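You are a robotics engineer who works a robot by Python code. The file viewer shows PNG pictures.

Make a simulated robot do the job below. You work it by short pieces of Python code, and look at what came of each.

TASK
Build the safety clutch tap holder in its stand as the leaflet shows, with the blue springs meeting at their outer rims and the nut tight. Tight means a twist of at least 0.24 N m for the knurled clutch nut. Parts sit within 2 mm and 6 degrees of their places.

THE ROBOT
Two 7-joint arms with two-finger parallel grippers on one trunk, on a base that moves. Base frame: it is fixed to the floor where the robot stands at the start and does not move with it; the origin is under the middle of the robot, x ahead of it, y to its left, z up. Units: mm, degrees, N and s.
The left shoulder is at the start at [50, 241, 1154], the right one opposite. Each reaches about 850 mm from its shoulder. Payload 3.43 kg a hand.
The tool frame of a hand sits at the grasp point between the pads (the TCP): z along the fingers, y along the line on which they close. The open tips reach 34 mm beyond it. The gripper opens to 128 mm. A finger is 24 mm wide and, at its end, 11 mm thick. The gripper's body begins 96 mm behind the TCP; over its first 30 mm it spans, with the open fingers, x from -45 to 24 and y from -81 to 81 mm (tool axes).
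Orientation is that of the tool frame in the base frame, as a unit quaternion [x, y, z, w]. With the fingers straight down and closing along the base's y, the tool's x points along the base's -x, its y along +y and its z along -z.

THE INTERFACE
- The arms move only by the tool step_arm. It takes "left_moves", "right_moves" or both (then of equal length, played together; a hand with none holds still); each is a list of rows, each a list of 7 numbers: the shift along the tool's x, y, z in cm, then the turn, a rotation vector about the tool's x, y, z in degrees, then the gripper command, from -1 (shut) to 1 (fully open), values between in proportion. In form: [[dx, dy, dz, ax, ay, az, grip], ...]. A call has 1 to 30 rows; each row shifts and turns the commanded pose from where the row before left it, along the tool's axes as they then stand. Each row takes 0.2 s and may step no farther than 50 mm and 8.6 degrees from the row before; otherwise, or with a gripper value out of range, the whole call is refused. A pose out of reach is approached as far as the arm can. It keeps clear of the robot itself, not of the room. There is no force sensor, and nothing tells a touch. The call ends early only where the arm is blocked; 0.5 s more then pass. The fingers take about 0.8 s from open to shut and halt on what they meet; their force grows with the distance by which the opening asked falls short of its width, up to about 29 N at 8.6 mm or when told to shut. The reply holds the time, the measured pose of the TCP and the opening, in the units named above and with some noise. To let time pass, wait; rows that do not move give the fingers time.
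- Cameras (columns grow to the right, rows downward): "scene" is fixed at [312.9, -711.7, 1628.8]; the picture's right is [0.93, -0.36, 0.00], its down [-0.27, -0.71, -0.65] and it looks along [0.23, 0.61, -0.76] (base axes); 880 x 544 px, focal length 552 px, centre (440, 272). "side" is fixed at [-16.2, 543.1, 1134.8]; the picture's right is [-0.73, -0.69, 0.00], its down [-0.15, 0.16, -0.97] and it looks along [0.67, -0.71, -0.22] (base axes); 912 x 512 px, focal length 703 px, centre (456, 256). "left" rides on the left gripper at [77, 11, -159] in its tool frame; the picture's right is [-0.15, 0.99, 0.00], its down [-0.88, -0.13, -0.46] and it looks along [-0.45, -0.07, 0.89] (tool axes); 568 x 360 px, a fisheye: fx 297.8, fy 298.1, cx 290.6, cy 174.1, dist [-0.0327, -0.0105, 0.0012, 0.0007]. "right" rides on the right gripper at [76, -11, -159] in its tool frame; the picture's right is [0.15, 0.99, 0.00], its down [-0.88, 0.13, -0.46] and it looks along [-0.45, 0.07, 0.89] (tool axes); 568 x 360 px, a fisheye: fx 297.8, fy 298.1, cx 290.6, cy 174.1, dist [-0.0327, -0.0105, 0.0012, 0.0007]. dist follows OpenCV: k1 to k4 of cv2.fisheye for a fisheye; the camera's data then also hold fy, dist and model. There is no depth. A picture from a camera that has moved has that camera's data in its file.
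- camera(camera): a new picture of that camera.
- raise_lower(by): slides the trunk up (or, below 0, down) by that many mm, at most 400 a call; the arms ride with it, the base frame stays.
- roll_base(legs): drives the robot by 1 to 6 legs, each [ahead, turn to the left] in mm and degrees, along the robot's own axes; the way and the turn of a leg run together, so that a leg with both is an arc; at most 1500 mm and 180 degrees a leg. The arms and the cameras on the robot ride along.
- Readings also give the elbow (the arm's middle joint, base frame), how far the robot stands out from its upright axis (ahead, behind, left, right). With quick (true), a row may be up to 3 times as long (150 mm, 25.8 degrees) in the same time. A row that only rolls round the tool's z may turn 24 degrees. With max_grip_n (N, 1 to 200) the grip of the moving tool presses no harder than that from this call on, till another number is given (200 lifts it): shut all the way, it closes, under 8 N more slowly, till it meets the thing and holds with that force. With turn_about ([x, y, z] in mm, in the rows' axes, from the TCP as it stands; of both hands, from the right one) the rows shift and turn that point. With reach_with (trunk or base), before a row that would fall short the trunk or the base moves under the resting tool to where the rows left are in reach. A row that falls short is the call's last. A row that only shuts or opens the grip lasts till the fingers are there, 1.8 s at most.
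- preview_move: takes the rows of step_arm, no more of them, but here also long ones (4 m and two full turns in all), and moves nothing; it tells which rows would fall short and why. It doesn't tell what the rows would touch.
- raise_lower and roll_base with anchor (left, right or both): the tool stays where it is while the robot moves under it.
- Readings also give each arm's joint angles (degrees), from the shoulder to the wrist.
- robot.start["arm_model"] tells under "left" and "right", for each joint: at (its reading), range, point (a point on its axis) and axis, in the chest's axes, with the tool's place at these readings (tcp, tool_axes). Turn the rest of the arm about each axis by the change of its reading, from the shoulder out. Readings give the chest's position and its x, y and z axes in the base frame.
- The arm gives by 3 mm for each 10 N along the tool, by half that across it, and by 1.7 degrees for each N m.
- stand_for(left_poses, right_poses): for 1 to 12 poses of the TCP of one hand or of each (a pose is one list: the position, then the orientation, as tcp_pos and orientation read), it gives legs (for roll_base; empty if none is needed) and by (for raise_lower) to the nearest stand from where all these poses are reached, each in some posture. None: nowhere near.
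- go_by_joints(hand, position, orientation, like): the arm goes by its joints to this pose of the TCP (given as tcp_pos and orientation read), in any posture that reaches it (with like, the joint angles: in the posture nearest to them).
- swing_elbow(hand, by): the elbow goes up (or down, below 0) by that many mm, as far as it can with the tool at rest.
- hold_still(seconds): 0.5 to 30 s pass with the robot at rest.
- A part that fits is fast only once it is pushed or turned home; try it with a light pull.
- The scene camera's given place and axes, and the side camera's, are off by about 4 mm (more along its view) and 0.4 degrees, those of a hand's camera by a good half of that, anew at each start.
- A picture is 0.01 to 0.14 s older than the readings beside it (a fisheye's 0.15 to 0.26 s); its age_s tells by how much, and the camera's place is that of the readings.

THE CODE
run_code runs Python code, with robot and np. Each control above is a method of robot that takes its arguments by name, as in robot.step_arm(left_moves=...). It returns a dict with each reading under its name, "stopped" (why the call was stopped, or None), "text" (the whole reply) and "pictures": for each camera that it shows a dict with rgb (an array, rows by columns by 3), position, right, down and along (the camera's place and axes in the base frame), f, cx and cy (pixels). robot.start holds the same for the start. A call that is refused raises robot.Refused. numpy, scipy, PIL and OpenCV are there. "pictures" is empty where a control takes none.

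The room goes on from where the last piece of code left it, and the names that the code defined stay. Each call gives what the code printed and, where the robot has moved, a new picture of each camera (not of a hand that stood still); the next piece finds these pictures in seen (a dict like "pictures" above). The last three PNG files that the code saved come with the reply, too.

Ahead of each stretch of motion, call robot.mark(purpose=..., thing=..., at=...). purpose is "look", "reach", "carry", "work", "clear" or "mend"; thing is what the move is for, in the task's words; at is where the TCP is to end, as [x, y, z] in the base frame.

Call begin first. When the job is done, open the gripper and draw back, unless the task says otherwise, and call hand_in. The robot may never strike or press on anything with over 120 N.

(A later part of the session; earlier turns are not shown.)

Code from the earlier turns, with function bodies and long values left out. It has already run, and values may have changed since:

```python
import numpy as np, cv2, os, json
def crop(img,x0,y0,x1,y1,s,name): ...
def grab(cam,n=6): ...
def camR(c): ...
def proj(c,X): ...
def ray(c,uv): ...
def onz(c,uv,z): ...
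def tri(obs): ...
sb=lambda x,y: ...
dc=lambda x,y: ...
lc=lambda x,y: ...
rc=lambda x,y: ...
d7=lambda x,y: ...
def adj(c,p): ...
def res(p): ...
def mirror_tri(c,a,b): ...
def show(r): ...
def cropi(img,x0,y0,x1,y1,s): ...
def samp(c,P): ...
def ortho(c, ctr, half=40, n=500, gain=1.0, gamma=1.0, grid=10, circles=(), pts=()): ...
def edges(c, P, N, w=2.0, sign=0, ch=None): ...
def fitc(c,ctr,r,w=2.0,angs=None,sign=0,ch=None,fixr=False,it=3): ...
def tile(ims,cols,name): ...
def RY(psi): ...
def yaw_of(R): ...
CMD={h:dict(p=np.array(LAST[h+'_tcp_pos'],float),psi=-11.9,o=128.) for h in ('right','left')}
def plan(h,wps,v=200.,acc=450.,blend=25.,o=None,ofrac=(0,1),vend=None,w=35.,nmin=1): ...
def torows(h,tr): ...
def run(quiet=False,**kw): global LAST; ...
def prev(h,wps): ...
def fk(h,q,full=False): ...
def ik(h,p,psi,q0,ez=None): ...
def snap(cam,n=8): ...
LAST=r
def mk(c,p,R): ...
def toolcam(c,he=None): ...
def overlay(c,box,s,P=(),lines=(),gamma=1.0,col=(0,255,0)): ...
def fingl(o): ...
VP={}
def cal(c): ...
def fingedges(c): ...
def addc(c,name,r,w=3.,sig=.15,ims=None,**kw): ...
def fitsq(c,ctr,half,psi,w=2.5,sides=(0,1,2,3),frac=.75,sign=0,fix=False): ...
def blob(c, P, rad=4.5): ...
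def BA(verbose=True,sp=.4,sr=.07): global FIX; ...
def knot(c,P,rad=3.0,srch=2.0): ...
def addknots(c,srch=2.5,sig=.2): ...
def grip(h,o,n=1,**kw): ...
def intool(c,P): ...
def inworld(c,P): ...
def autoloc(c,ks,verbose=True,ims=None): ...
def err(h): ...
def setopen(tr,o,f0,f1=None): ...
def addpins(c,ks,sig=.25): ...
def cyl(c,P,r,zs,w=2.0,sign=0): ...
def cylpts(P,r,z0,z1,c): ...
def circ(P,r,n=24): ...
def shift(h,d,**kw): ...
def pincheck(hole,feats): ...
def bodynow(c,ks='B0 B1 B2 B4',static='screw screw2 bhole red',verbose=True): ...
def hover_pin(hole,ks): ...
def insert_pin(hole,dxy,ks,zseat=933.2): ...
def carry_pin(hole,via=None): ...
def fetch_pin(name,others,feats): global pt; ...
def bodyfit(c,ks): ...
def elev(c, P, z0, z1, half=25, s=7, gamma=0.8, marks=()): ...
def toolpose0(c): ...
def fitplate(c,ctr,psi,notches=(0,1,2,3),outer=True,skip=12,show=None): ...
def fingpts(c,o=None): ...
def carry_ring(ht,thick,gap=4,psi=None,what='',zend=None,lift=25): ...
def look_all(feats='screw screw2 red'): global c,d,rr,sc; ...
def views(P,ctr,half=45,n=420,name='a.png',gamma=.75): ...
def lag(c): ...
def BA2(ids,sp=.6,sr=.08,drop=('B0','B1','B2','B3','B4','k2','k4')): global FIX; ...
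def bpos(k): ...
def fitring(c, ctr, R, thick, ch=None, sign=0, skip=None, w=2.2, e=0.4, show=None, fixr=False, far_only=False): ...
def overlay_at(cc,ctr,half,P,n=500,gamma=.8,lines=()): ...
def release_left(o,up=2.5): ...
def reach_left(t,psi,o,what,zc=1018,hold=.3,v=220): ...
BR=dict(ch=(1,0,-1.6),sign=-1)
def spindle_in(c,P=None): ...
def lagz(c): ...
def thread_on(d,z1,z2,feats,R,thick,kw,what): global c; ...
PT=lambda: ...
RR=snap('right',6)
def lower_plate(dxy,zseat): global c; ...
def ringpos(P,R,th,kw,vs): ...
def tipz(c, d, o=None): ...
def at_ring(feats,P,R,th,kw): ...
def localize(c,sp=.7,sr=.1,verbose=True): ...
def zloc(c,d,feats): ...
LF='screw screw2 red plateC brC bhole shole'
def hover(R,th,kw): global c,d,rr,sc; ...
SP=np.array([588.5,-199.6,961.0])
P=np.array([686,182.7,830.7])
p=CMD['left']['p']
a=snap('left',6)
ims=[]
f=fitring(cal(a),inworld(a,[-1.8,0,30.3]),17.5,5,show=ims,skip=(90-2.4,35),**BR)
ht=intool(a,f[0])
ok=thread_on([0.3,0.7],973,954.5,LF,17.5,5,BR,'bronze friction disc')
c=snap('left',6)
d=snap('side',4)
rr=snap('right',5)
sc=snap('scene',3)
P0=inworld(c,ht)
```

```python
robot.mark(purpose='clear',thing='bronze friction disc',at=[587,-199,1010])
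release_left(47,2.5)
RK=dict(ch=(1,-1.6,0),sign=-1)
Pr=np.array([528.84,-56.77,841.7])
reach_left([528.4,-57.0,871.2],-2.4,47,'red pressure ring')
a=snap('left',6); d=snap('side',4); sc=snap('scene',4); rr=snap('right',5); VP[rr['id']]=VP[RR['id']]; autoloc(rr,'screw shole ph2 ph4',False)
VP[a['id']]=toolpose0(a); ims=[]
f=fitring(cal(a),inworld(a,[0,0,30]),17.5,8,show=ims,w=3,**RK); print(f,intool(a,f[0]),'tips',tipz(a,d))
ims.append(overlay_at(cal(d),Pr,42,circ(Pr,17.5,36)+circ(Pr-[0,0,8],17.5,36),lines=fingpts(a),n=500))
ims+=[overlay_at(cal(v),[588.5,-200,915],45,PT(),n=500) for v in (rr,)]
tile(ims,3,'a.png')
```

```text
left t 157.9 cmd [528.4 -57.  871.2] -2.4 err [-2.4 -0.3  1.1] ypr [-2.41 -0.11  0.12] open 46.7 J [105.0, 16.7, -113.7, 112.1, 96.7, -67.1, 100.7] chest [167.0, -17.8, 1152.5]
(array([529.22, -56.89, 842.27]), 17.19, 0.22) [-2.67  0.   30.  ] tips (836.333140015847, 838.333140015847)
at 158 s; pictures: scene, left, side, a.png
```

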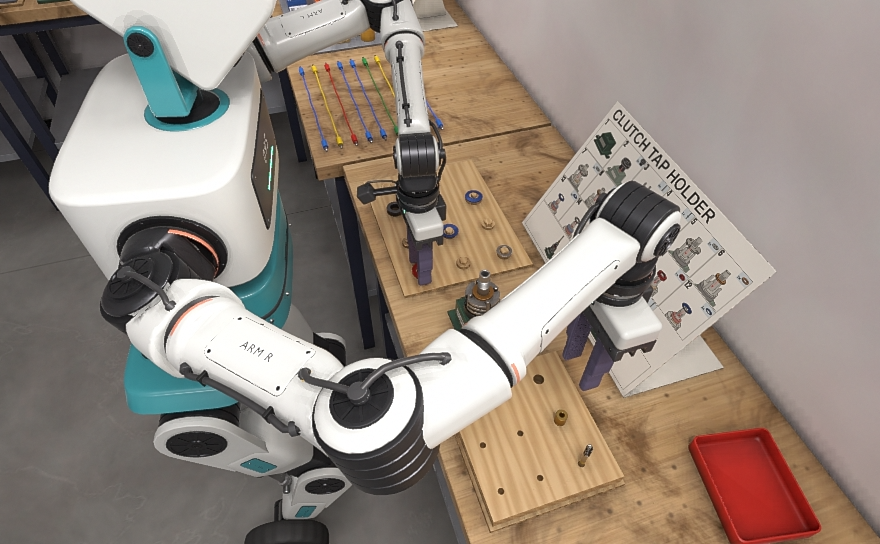

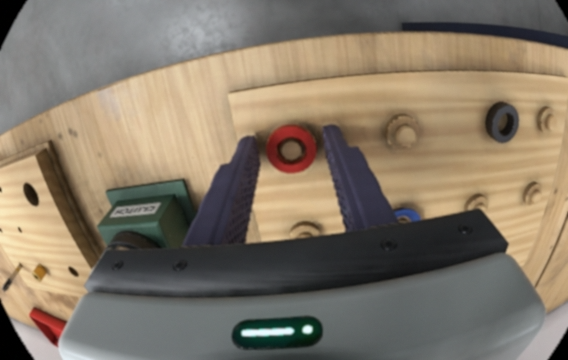

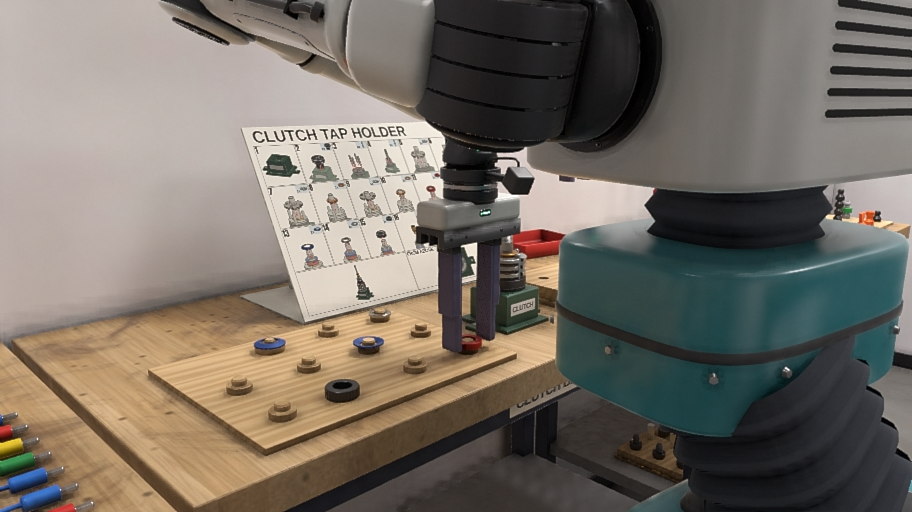

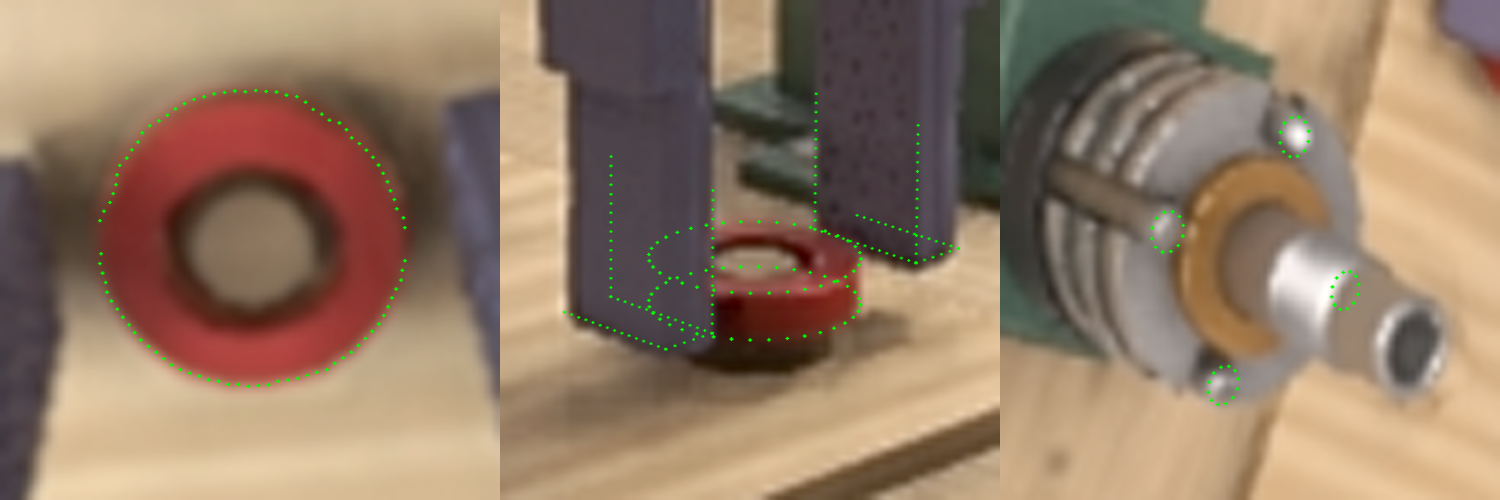

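```python
grip('left',0)
a=snap('left',6); VP[a['id']]=toolpose0(a); ims=[]
f=fitring(cal(a),inworld(a,[-2.3,0,29.3]),17.5,8,show=ims,skip=(90-2.4,35),**RK); ht=intool(a,f[0]); print(f,ht)
if abs(LAST['left_opening']-33.5)<2.5:
    carry_ring(ht,8,what='red pressure ring',zend=954)
    off=hover(17.5,8,RK)
```

```text
left t 158.8 cmd [528.4 -57.  871.2] -2.4 err [-2.4 -0.2  0.9] ypr [-2.41 -0.11  0.12] open 34.5 J [104.9, 16.7, -113.7, 112.1, 96.7, -67.1, 100.7] chest [167.1, -17.7, 1152.5]
(array([529.25, -56.7 , 842.83]), 17.2, 0.15) [-2.69  0.13 29.3 ]
left t 161.3 cmd [ 585.81 -199.61 1002.3 ] -2.4 err [ 0.19 -0.09  0.4 ] ypr [-2.41 -0.11  0.12] open 34.5 J [110.1, -6.1, -101.1, 69.3, 113.3, -85.4, 82.2] chest [167.8, -17.1, 1153.0]
loc left 128 true [ 585.64 -199.39 1002.59] true-cmd [-0.16  0.22  0.29] ypr [-2.31  0.02  0.09] n 13 max 0.66
  z: hand cam 1003.3 side 1000.8 reading 1002.7
ring [ 588.33 -199.33  973.29] (array([ 588.37, -199.4 ,  973.29]), 17.23, 0.15) spindle [ 590.89 -199.79  961.  ] 0.34 off [  2.57  -0.46 -12.29] side [-0.2  -0.15 -0.17]
at 161 s; pictures: scene, left, side, a.png
```

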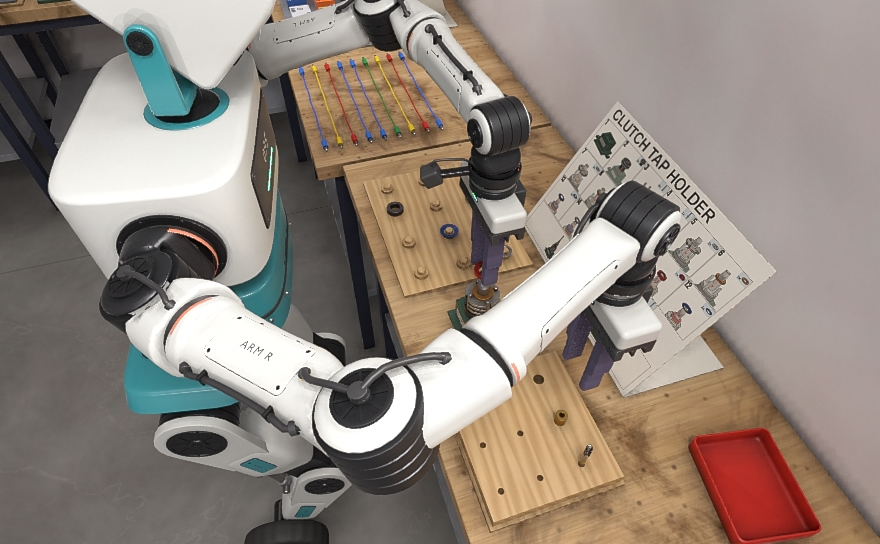

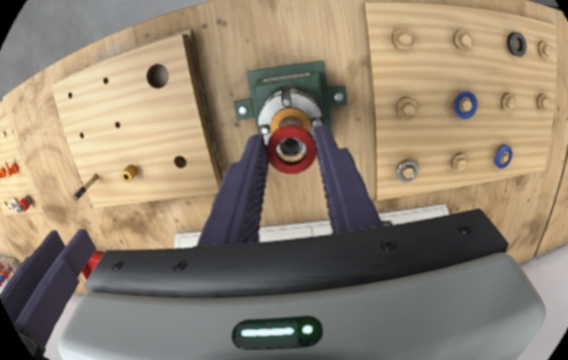

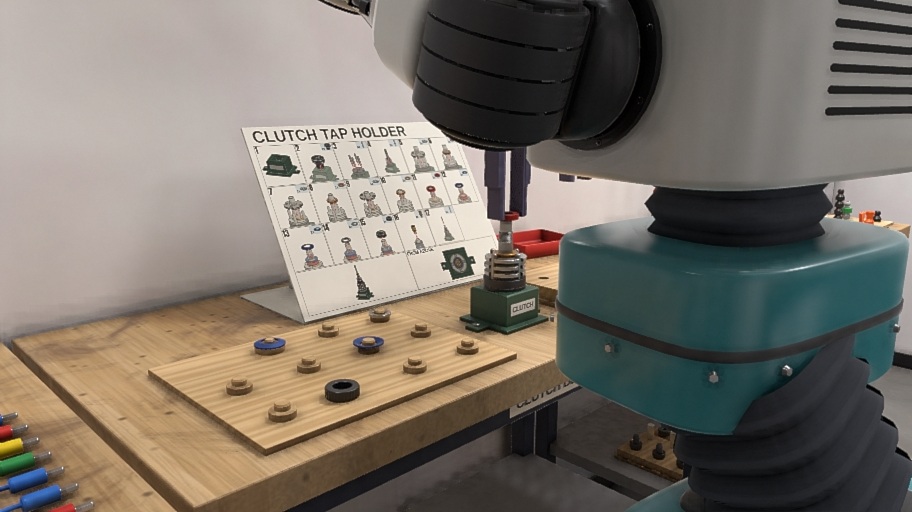

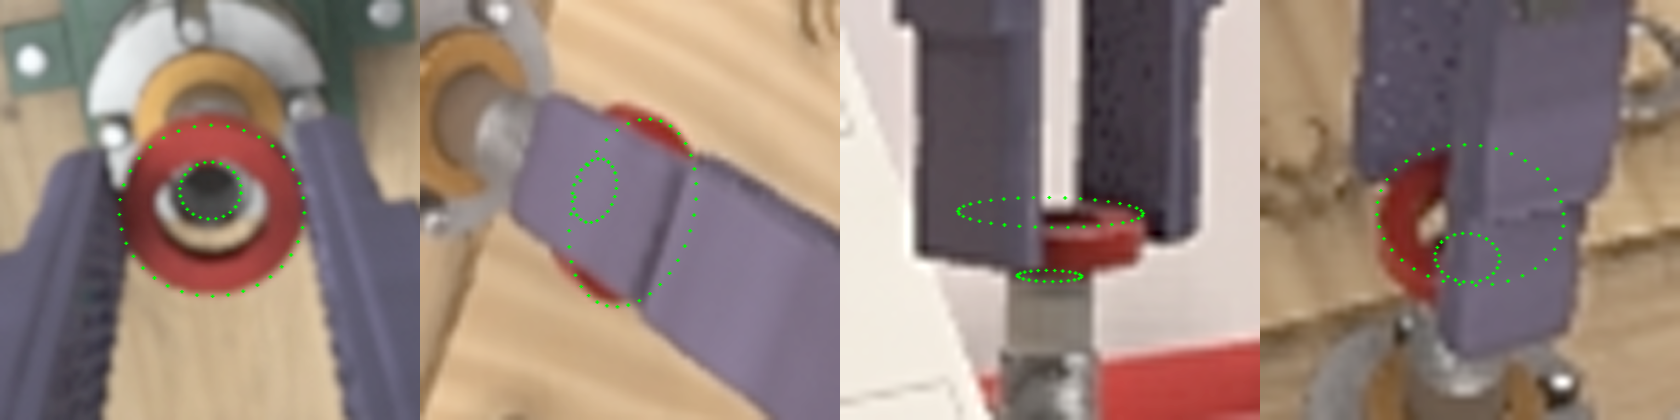

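```python
ok=thread_on([0.2,0.1],972,953.5,LF,17.5,8,RK,'red pressure ring'); print(ok)
c=snap('left',6); c['load']=True; autoloc(c,LF); d=snap('side',8); rr=snap('right',5); VP[rr['id']]=VP[RR['id']]; autoloc(rr,'screw shole ph2 ph4',False); sc=snap('scene',6)
P0=inworld(c,ht); print(P0,lagz(c),tipz(c,d))
Q=np.array([588.45,-199.9,925])
views(circ(Q,17.5,36)+PT(),Q,half=40,n=420)
ims=[elev(cal(d),P,820,850,half=25,s=12,gamma=.7) for P in ([616.9,24.5,838],[705.0,106.2,837],[698.7,-63.8,837])]
ims+=[elev(cal(d),[534.7,128.1,838],820,850,half=25,s=12,gamma=.6)]
tile(ims,2,'b.png')
```

```text
left t 162.6 cmd [ 586.01 -199.51  972.  ] -2.4 err [-0.61  0.21 -0.8 ] ypr [-2.41 -0.11  0.12] open 34.5 J [107.9, -6.3, -103.8, 70.7, 112.1, -81.8, 82.9] chest [167.1, -17.7, 1152.1]
loc left 130 true [ 585.94 -199.67  974.97] true-cmd [-0.06 -0.15  2.97] ypr [-2.25 -0.08  0.06] n 12 max 0.79
[ 588.68 -199.62  945.67] (array([ 588.83, -199.97,  945.67]), 17.4, 0.26) lagz 1.0841221412974846 spindle (array([ 588.63, -199.98,  961.  ]), np.float64(0.08538366380508108))
left t 163.7 cmd [ 586.01 -199.51  953.5 ] -2.4 err [ 0.09 -0.19  3.2 ] ypr [-2.41 -0.11  0.12] open 34.5 J [106.3, -6.5, -104.6, 70.9, 110.8, -80.5, 83.3] chest [166.7, -17.3, 1152.2]
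True
loc left 131 true [ 585.68 -199.44  955.28] true-cmd [-0.33  0.07  1.78] ypr [-2.2  -0.08  0.1 ] n 12 max 0.39
[ 588.41 -199.37  925.98] 2.4896570566259584 (919.8763839995612, 921.3263839995611)
at 164 s; pictures: scene, left, side, a.png, b.png
```

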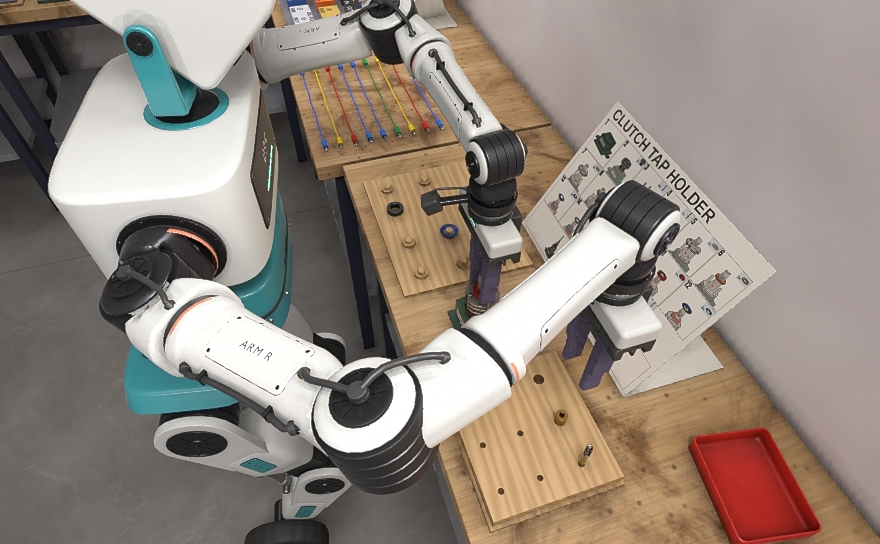

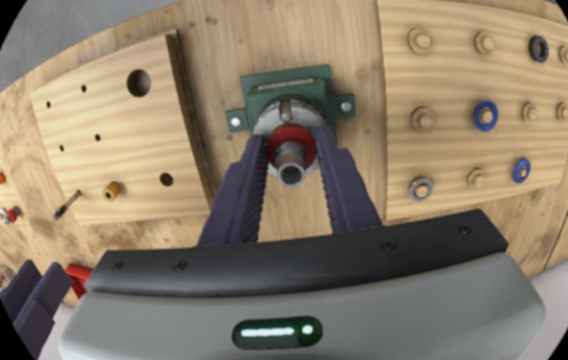

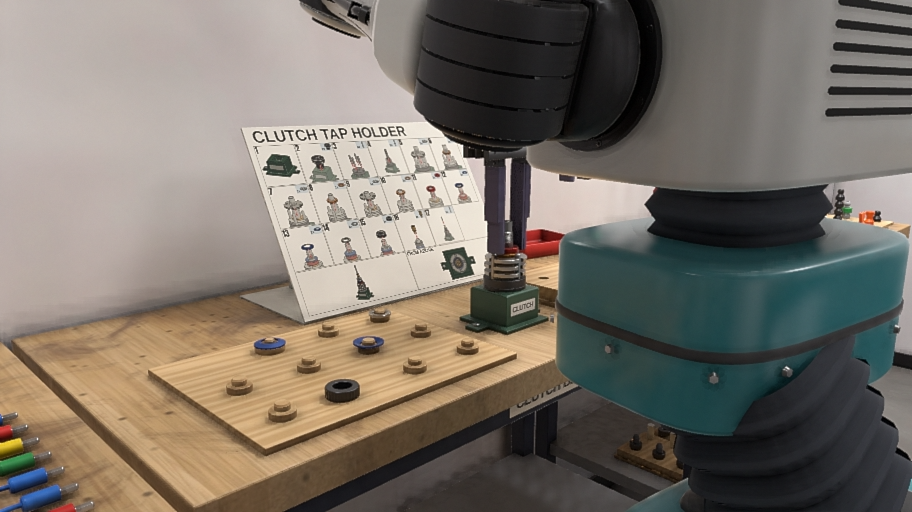

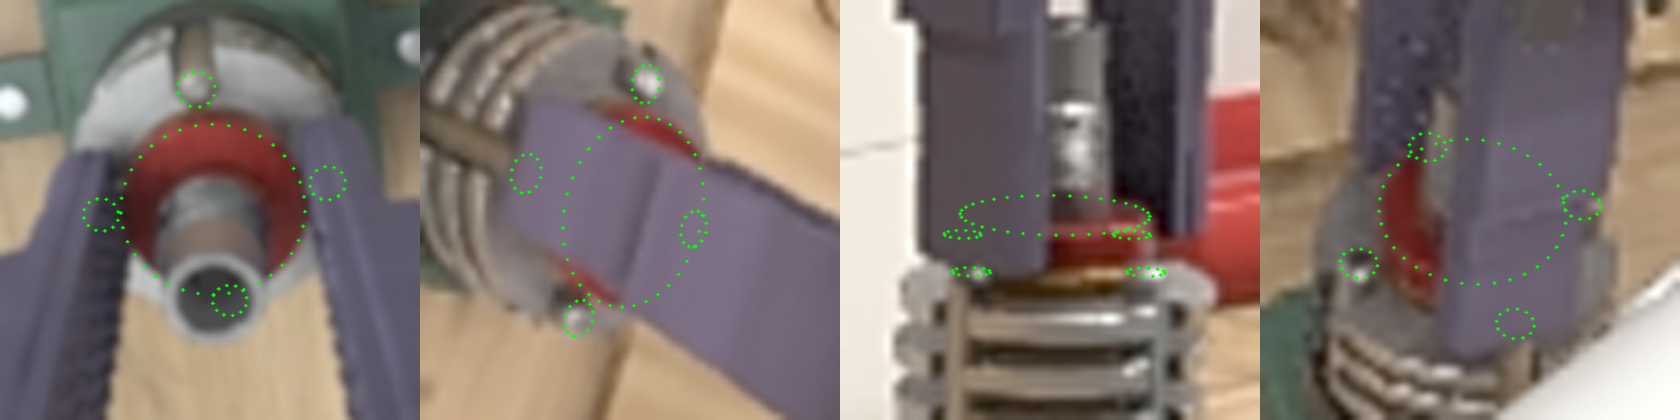

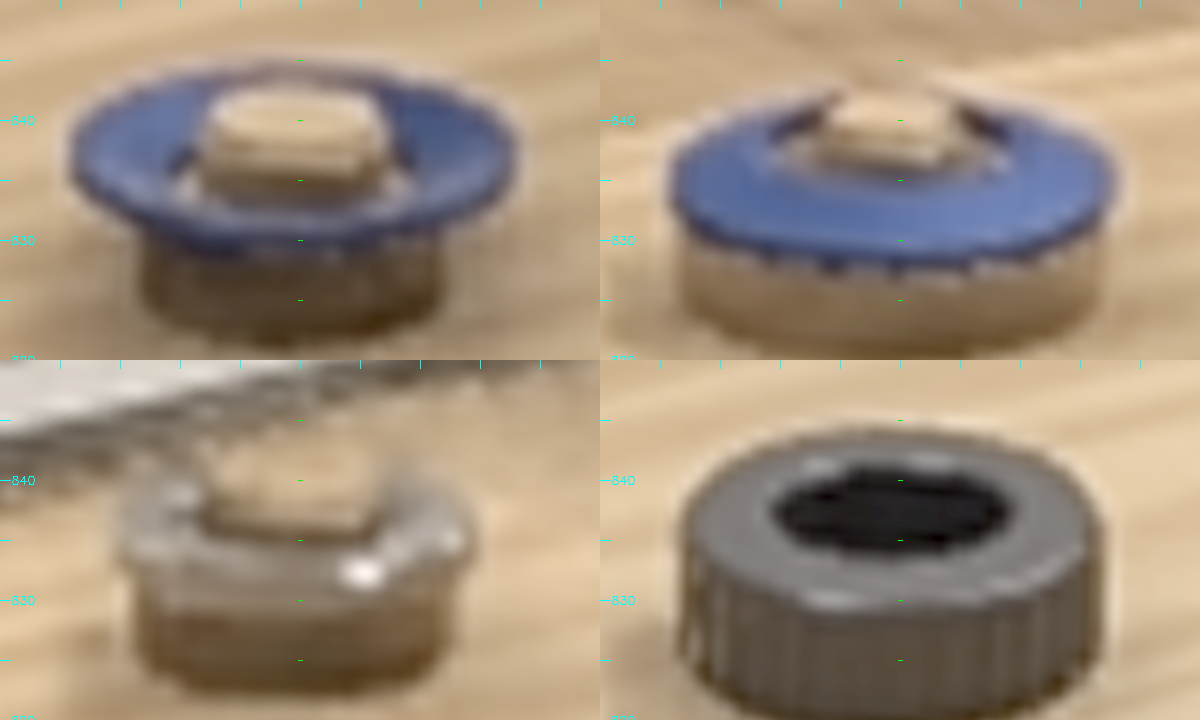

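```python
BK=dict(ch=(-1.2,0,1),sign=-1)
for nm,xy,zs in (('near',(616.9,24.5),(837,838,839)),('far',(705,106.2),(834.5,835.5,836.5))):
    for z in zs:
        fs=[fitring(cal(v),[*xy,z],18.75,1.8,e=0.2,**BK) for v in (d,sc,c)]
        print(nm,z,[(f[0][:2].round(1).tolist(),f[1],f[2]) for f in fs])
```

```text
near 837 [([619.2, 23.3], 19.01, 0.43), ([617.4, 25.8], 18.72, 0.22), ([617.4, 25.6], 18.8, 0.16)]
near 838 [([617.1, 25.0], 18.98, 0.46), ([617.0, 24.9], 18.7, 0.22), ([617.0, 24.8], 18.73, 0.15)]
near 839 [([614.9, 26.8], 18.96, 0.47), ([616.6, 23.9], 18.67, 0.21), ([616.6, 24.1], 18.67, 0.16)]
far 834.5 [([708.5, 104.9], 18.83, 0.4), ([705.4, 106.4], 19.4, 0.67), ([706.2, 108.1], 18.67, 0.35)]
far 835.5 [([706.1, 106.4], 18.78, 0.37), ([705.3, 105.8], 19.25, 0.69), ([705.5, 107.1], 18.61, 0.36)]
far 836.5 [([703.6, 107.8], 18.71, 0.38), ([705.7, 105.4], 19.06, 0.46), ([704.8, 106.0], 18.54, 0.35)]
at 164 s; pictures: none, as the robot has not moved
```

```python
robot.mark(purpose='clear',thing='red pressure ring',at=[586,-199,1010])
release_left(50,3.5)
Pn=np.array([617.0,24.9,838.0])
reach_left([616.8,24.7,868.2],-2.4,50,'blue spring (dished up)')
a=snap('left',6); d=snap('side',4); sc=snap('scene',4); rr=snap('right',5); VP[rr['id']]=VP[RR['id']]; autoloc(rr,'screw shole ph2 ph4',False)
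VP[a['id']]=toolpose0(a); ims=[]
f=fitring(cal(a),inworld(a,[-1.5,0,30]),18.75,1.8,e=.2,show=ims,w=3,**BK); print(f,intool(a,f[0]),'tips',tipz(a,d))
ims.append(overlay_at(cal(d),Pn,42,circ(Pn,18.75,36),lines=fingpts(a),n=500))
ims+=[overlay_at(cal(v),[588.5,-200,915],45,PT(),n=500) for v in (rr,)]
tile(ims,3,'a.png')
```

```text
left t 167.3 cmd [616.8  24.7 868.2] -2.4 err [-2.8 -2.2  0.7] ypr [-2.18 -0.23  0.12] open 50.6 J [103.0, 32.3, -115.3, 106.6, 95.6, -69.7, 80.6] chest [166.6, -17.4, 1153.9]
(array([616.14,  24.02, 838.76]), 18.56, 0.14) [-1.45  0.73 30.  ] tips (832.5029831718473, 834.8029831718472)
at 167 s; pictures: scene, left, side, a.png
```

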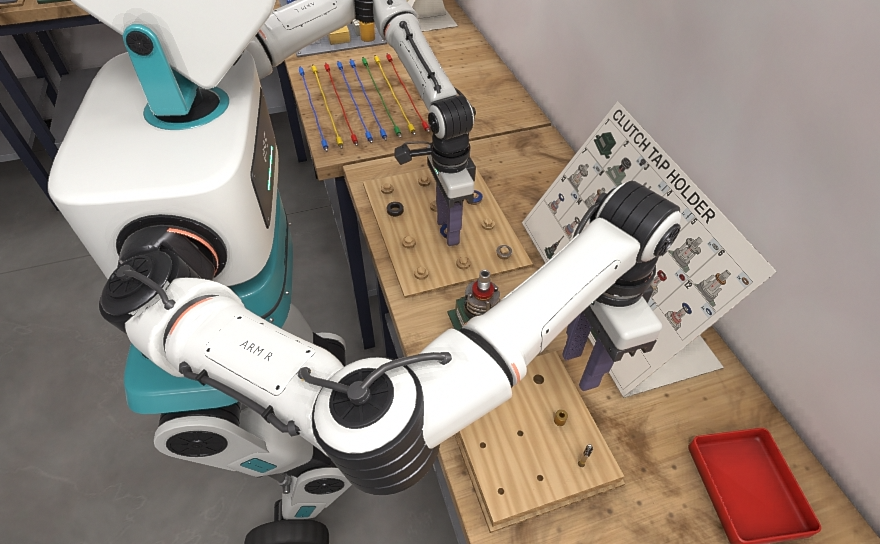

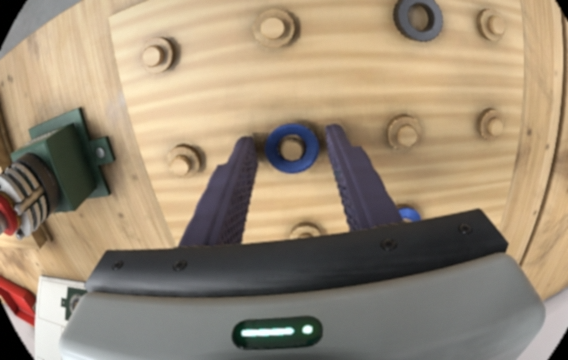

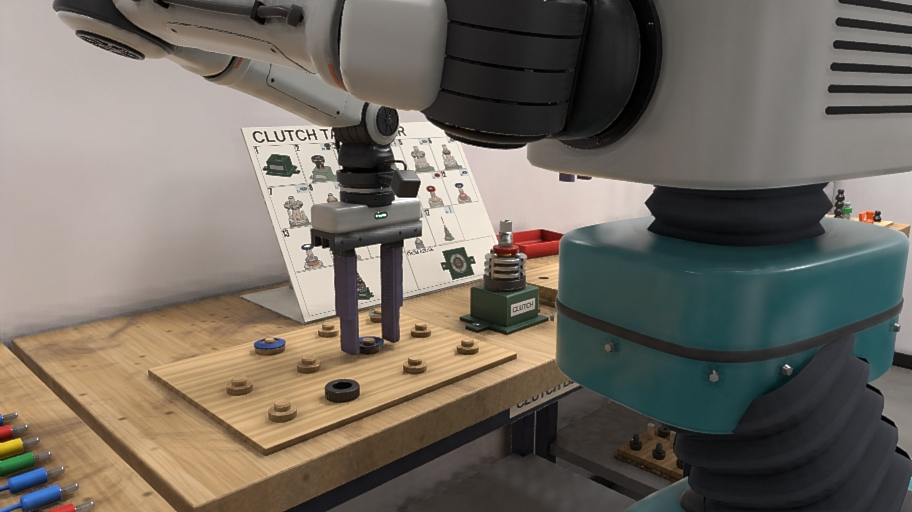

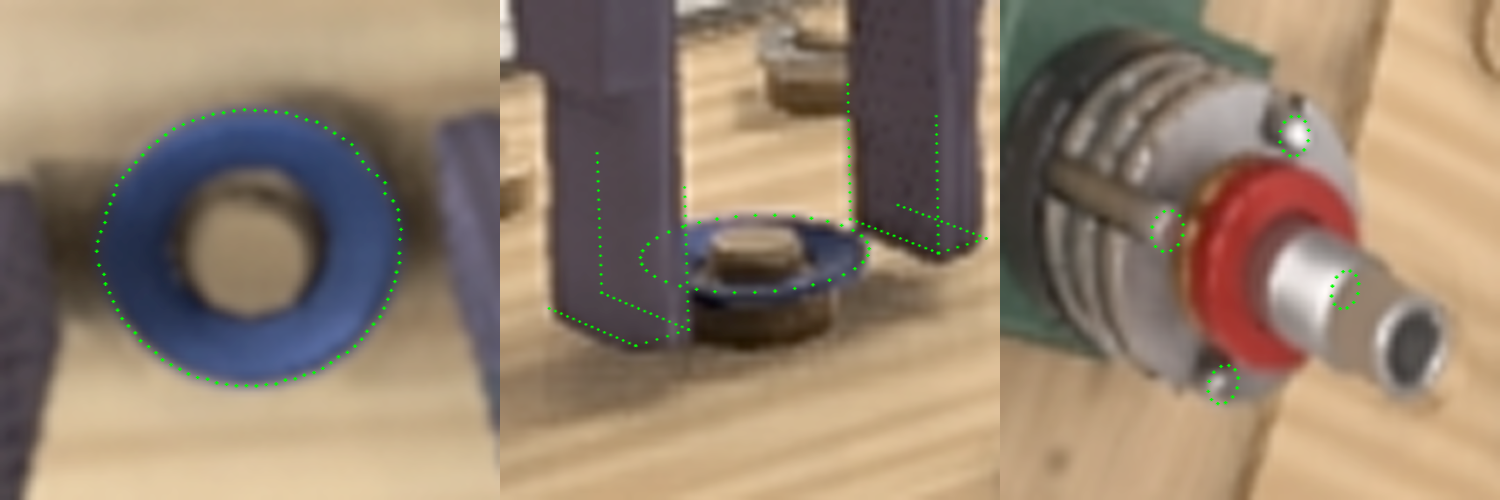

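```python
grip('left',0)
a=snap('left',6); VP[a['id']]=toolpose0(a); ims=[]
f=fitring(cal(a),inworld(a,[-1.5,0,30]),18.6,1.8,e=.2,show=ims,skip=(90-2.4,35),**BK); ht=intool(a,f[0]); print(f,ht)
BK2=dict(e=.2,**BK)
if abs(LAST['left_opening']-36)<2.5:
    carry_ring(ht,4.5,what='blue spring (dished up)',zend=959)
    off=hover(18.6,1.8,BK2)
```

```text
left t 168.3 cmd [616.8  24.7 868.2] -2.4 err [-2.8 -2.   0.6] ypr [-2.18 -0.23  0.12] open 37.1 J [103.0, 32.4, -115.3, 106.7, 95.6, -69.6, 80.7] chest [166.7, -17.3, 1153.9]
(array([618.28,  23.4 , 838.69]), 18.74, 0.08) [-3.6   0.06 30.01]
left t 171.0 cmd [ 584.9  -199.51  999.51] -2.4 err [-1.3   1.91 -0.01] ypr [-2.18 -0.23  0.12] open 37.1 J [110.3, -5.8, -101.8, 70.5, 113.5, -84.4, 82.8] chest [166.6, -17.4, 1153.8]
loc left 136 true [ 583.68 -197.7   998.66] true-cmd [-1.22  1.81 -0.84] ypr [-2.18 -0.06  0.11] n 13 max 0.84
  z: hand cam 999.1 side 997.5 reading 999.5
ring [ 587.32 -197.72  968.66] (array([ 587.2 , -197.82,  968.66]), 18.8, 0.18) spindle [ 590.53 -200.05  961.  ] 0.26 off [ 3.22 -2.33 -7.66] side [-0.22 -0.15 -0.15]
at 171 s; pictures: scene, left, side, a.png
```

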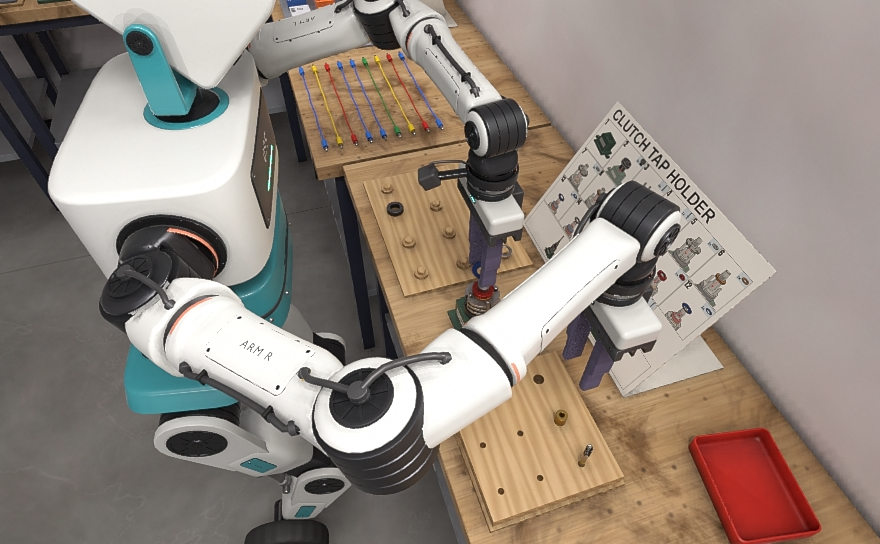

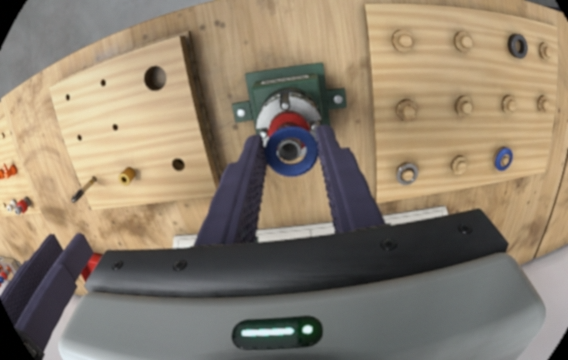

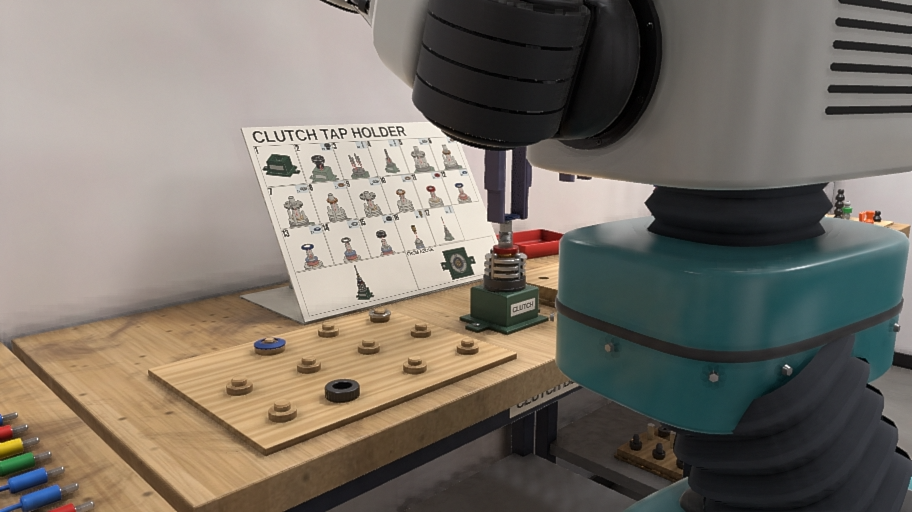

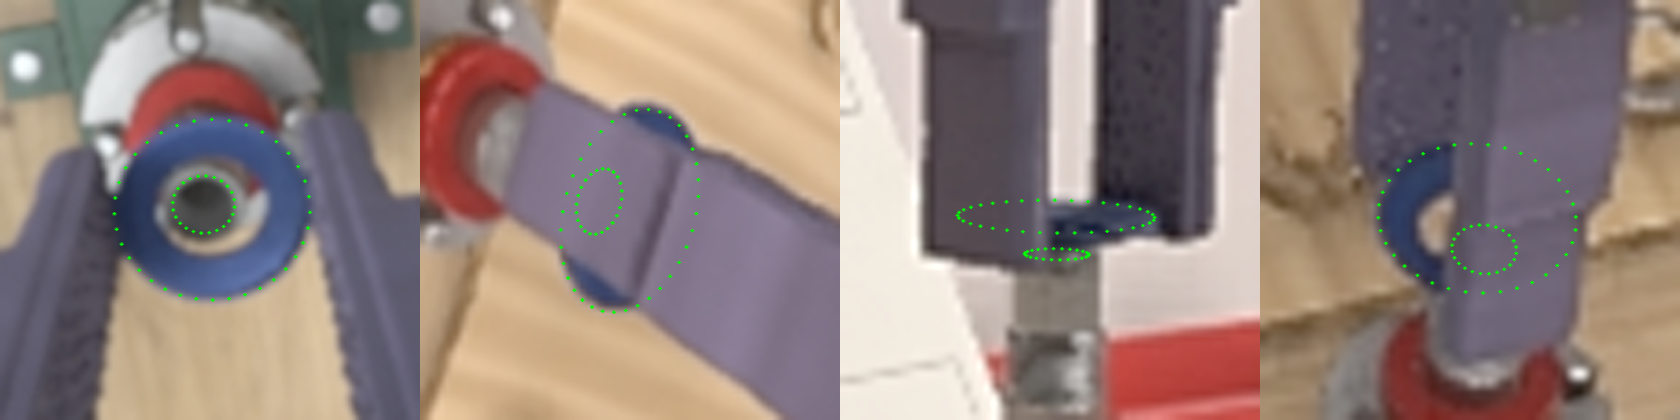

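```python
def down_to(dxy,z,what,zend,v=38):
    robot.mark(purpose='work',thing=what,at=[588,-200,round(zend)])
    p=CMD['left']['p']+[dxy[0],dxy[1],0]
    run(left=plan('left',[[p[0],p[1],p[2]-1.5],[p[0],p[1],z]],v=v,blend=1.5))
def meas(R,th,kw):
    global c,d,rr,sc
    c=snap('left',6); c['load']=True; autoloc(c,LF); d=snap('side',4); rr=snap('right',5); VP[rr['id']]=VP[RR['id']]; autoloc(rr,'screw shole ph2 ph4',False); sc=snap('scene',3)
    z=tipz(c,d); c['zobs']=.5*(c['cp'][2]-.8)+.5*(VP[c['id']][0][2]+z[0]-z[1]); localize(c,verbose=False); autoloc(c,LF)
    P0=inworld(c,ht); f=fitring(cal(c),P0,R,th,skip=(90+CMD['left']['psi'],35),**kw); s=spindle_in(c)
    print('tips',np.round(z,1),'ring',P0,f,'spindle',s,'off',(s[0]-f[0])[:2]); views(circ(f[0],R,36)+circ(s[0],6.1),P0,half=40,n=420)
    return (s[0]-f[0])[:2]
down_to([1.0,-1.3],984,'blue spring (dished up)',959)
e=meas(18.7,1.8,BK2)
```

```text
left t 171.9 cmd [ 585.9  -200.81  984.  ] -2.4 err [-1.2  -1.09 -0.6 ] ypr [-2.18 -0.23  0.12] open 37.1 J [108.7, -6.5, -102.5, 70.2, 112.4, -83.3, 83.0] chest [166.7, -17.3, 1153.8]
loc left 138 true [ 583.78 -201.41  986.65] true-cmd [-2.11 -0.6   2.65] ypr [-2.19 -0.13  0.14] n 13 max 0.60
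loc left 138 true [ 584.08 -201.44  985.89] true-cmd [-1.82 -0.63  1.89] ypr [-2.2  -0.06  0.12] n 13 max 0.94
tips [949.  952.7] ring [ 587.71 -201.46  955.89] (array([ 587.59, -201.48,  955.89]), 18.83, 0.15) spindle (array([ 588.69, -200.02,  961.  ]), np.float64(0.148216674950694)) off [1.1  1.46]
at 172 s; pictures: scene, left, side, a.png
```

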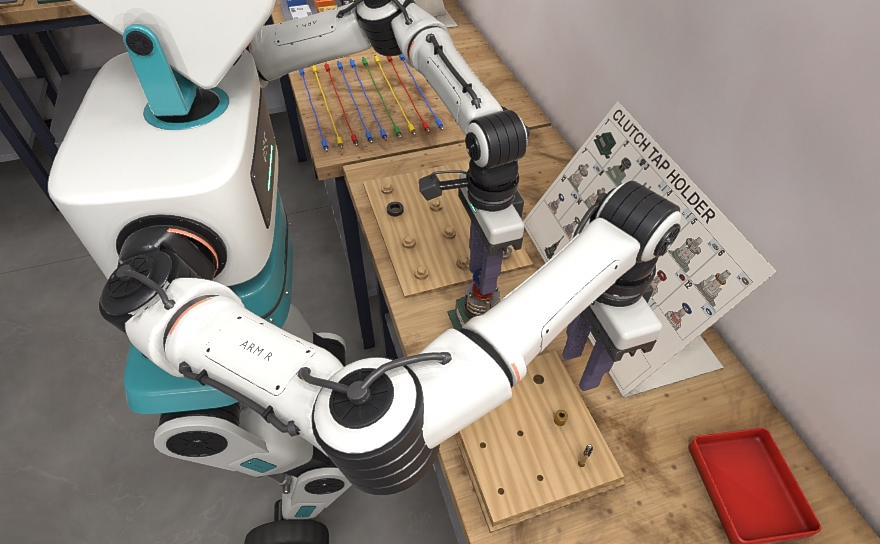

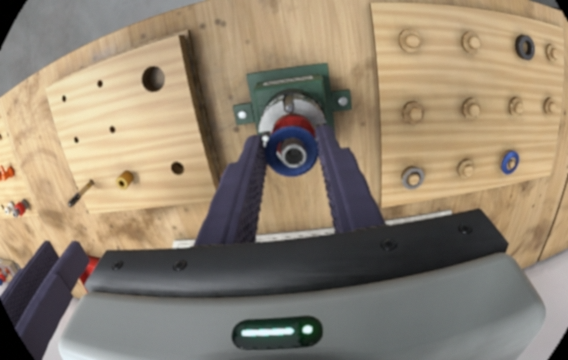

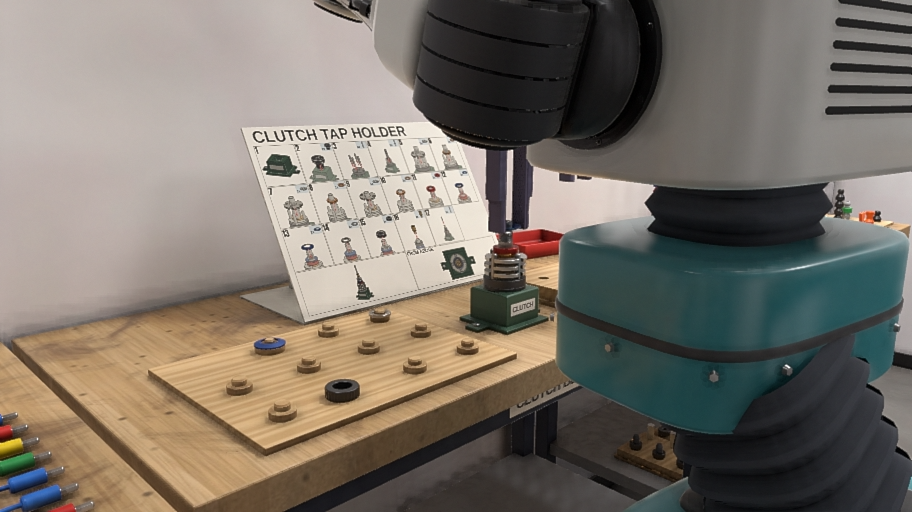

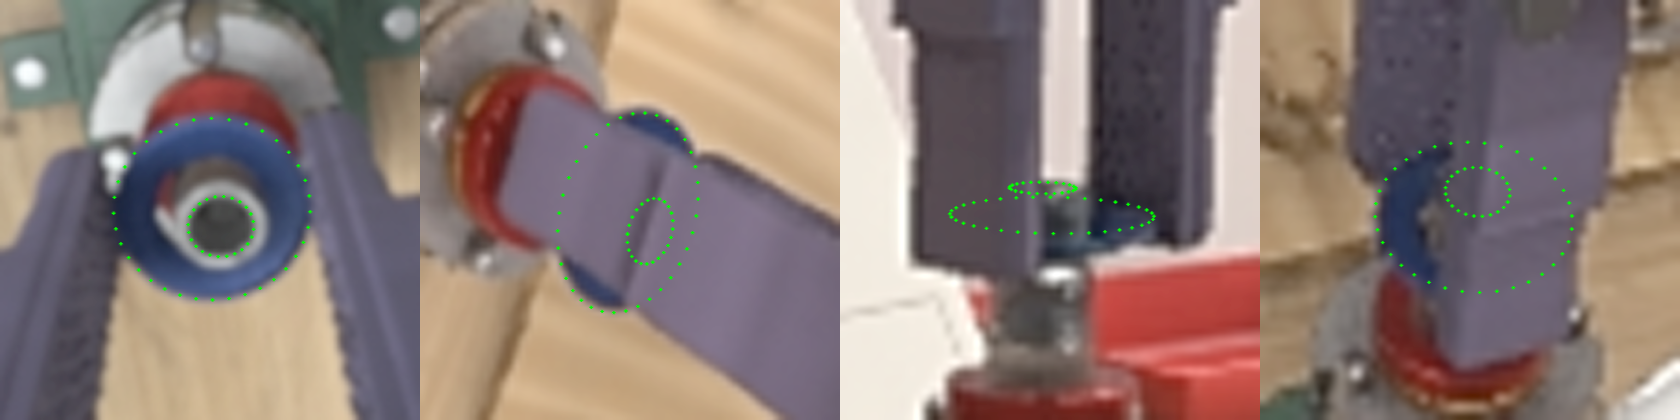

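```python
down_to([0.6,1.3],970,'blue spring (dished up)',959)
e=meas(18.7,1.8,BK2)
lz=c['tcp'][2]-c['cp'][2]; P0=inworld(c,ht); f=fitring(cal(c),P0,18.7,1.8,skip=(88,35),**BK2)
if np.linalg.norm(f[0]-P0)<.8 and lz<3.5:
    p=CMD['left']['p']; run(left=plan('left',[[p[0],p[1],959.3]],v=35,vend=(20,4)))
    e=meas(18.7,1.8,BK2)
```

```text
left t 172.7 cmd [ 586.5  -199.51  970.  ] -2.4 err [-2.5  -1.19 -0.7 ] ypr [-2.18 -0.23  0.12] open 37.1 J [107.3, -6.3, -103.3, 71.0, 111.2, -82.0, 83.5] chest [166.7, -17.3, 1153.8]
loc left 140 true [ 584.37 -199.83  971.56] true-cmd [-2.13 -0.32  1.56] ypr [-2.18 -0.19  0.11] n 12 max 0.51
loc left 140 true [ 584.58 -199.89  970.92] true-cmd [-1.91 -0.38  0.92] ypr [-2.19 -0.14  0.1 ] n 12 max 0.79
tips [934.8 937.6] ring [ 588.27 -199.92  940.93] (array([ 588.25, -199.76,  940.93]), 18.93, 0.29) spindle (array([ 588.83, -199.76,  961.  ]), np.float64(0.14919027172865962)) off [0.59 0.  ]
left t 173.6 cmd [ 586.5  -199.51  959.3 ] -2.4 err [-1.9   0.11  1.7 ] ypr [-2.18 -0.23  0.12] open 37.1 J [106.3, -6.3, -103.8, 71.2, 110.4, -81.2, 83.7] chest [166.5, -17.3, 1153.9]
loc left 142 true [ 584.47 -200.21  959.85] true-cmd [-2.02 -0.7   0.55] ypr [-2.21 -0.21  0.13] n 12 max 0.32
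loc left 142 true [ 584.66 -200.24  959.34] true-cmd [-1.84 -0.74  0.04] ypr [-2.21 -0.16  0.12] n 12 max 0.45
tips [921.9 925.9] ring [ 588.35 -200.26  929.34] (array([ 588.87, -200.22,  929.34]), 19.18, 0.25) spindle (array([ 588.52, -199.9 ,  961.  ]), np.float64(0.07858303455206611)) off [-0.35  0.32]
at 174 s; pictures: scene, left, side, a.png
```

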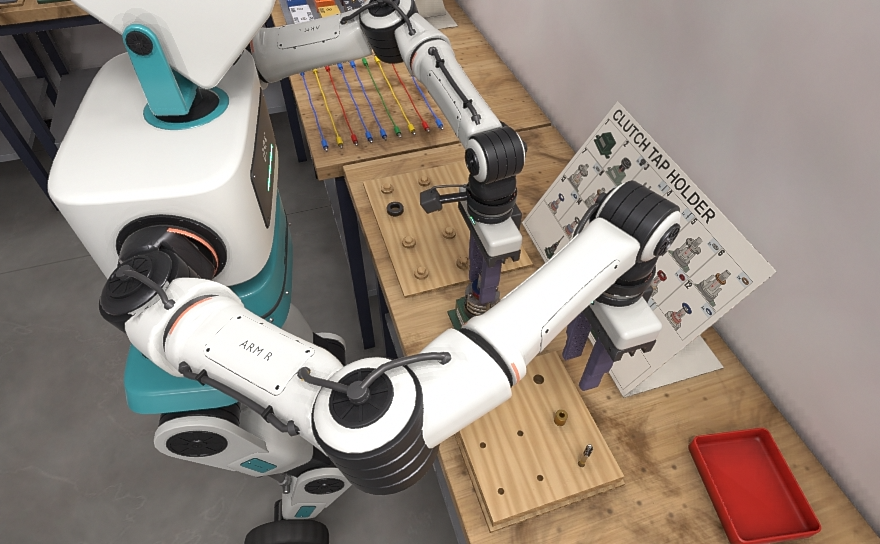

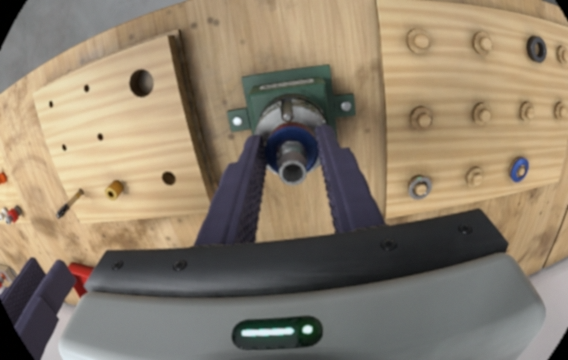

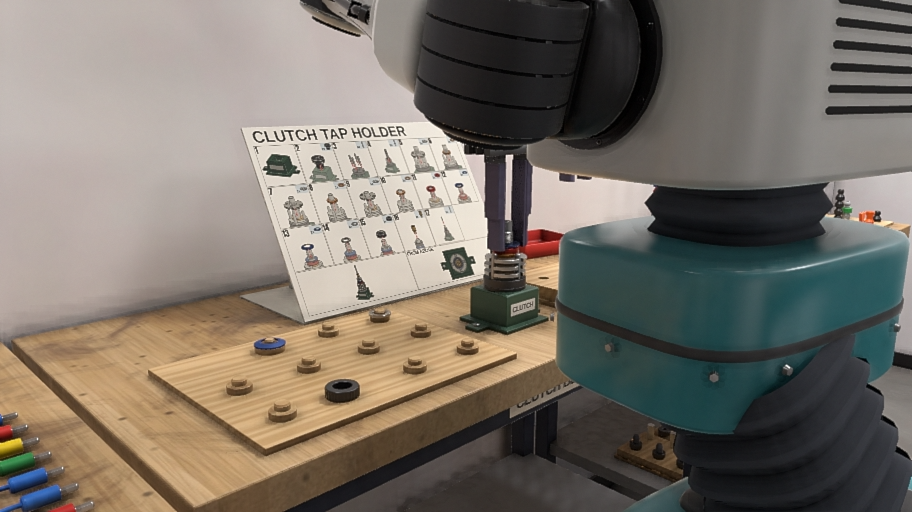

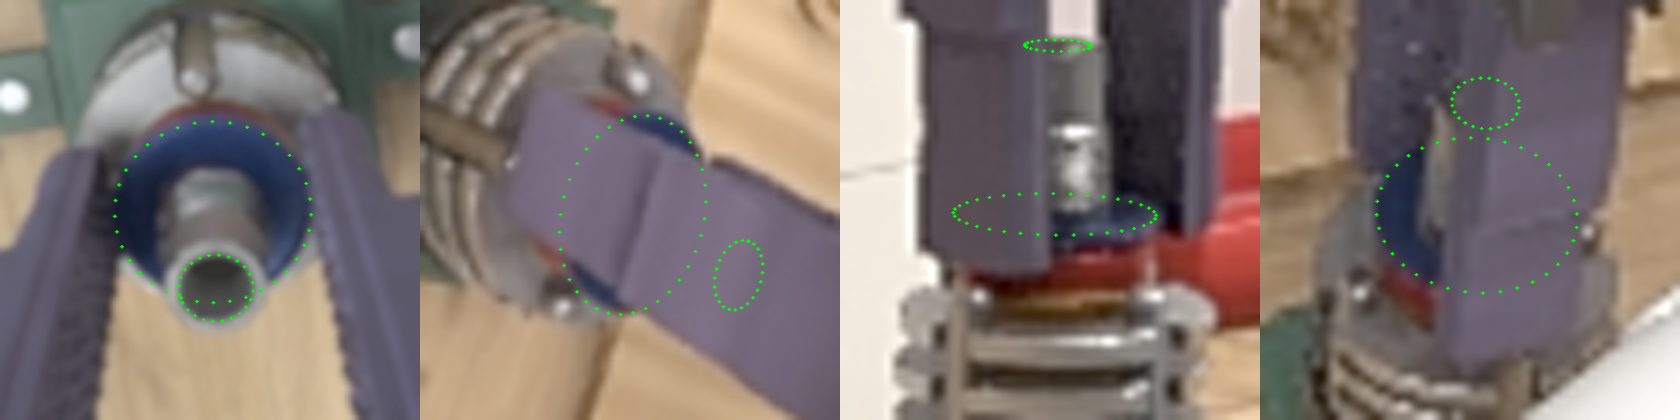

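```python
robot.mark(purpose='clear',thing='blue spring (dished up)',at=[586,-199,1010])
release_left(50,2)
Pf=np.array([705.5,106.6,835.7])
reach_left([705.9,106.7,866.0],-2.4,50,'blue spring (domed up)')
a=snap('left',6); d=snap('side',6); sc=snap('scene',4); rr=snap('right',5); VP[rr['id']]=VP[RR['id']]; autoloc(rr,'screw shole ph2 ph4',False)
VP[a['id']]=toolpose0(a); ims=[]
f=fitring(cal(a),inworld(a,[-1.,0,30.5]),18.75,1.8,e=.2,show=ims,w=3,**BK); print(f,intool(a,f[0]),'tips',tipz(a,d))
ims.append(overlay_at(cal(d),Pf,42,circ(Pf,18.75,36),lines=fingpts(a),n=500))
ims+=[overlay_at(cal(v),[588.5,-200,925],45,PT(),n=500) for v in (rr,)]
tile(ims,3,'a.png')
tile([elev(cal(d),SP,880,965,half=35,s=9)],1,'b.png')
```

```text
left t 177.7 cmd [705.9 106.7 866. ] -2.4 err [-2.   0.  -1.6] ypr [-2.29 -0.   -0.11] open 49.8 J [100.1, 41.4, -114.2, 92.2, 97.2, -72.3, 57.7] chest [166.7, -17.3, 1154.2]
(array([706.28, 106.52, 834.65]), 18.75, 0.15) [-1.6  -0.44 30.5 ] tips (829.3059098352277, 831.1309098352276)
at 178 s; pictures: scene, left, side, a.png, b.png
```

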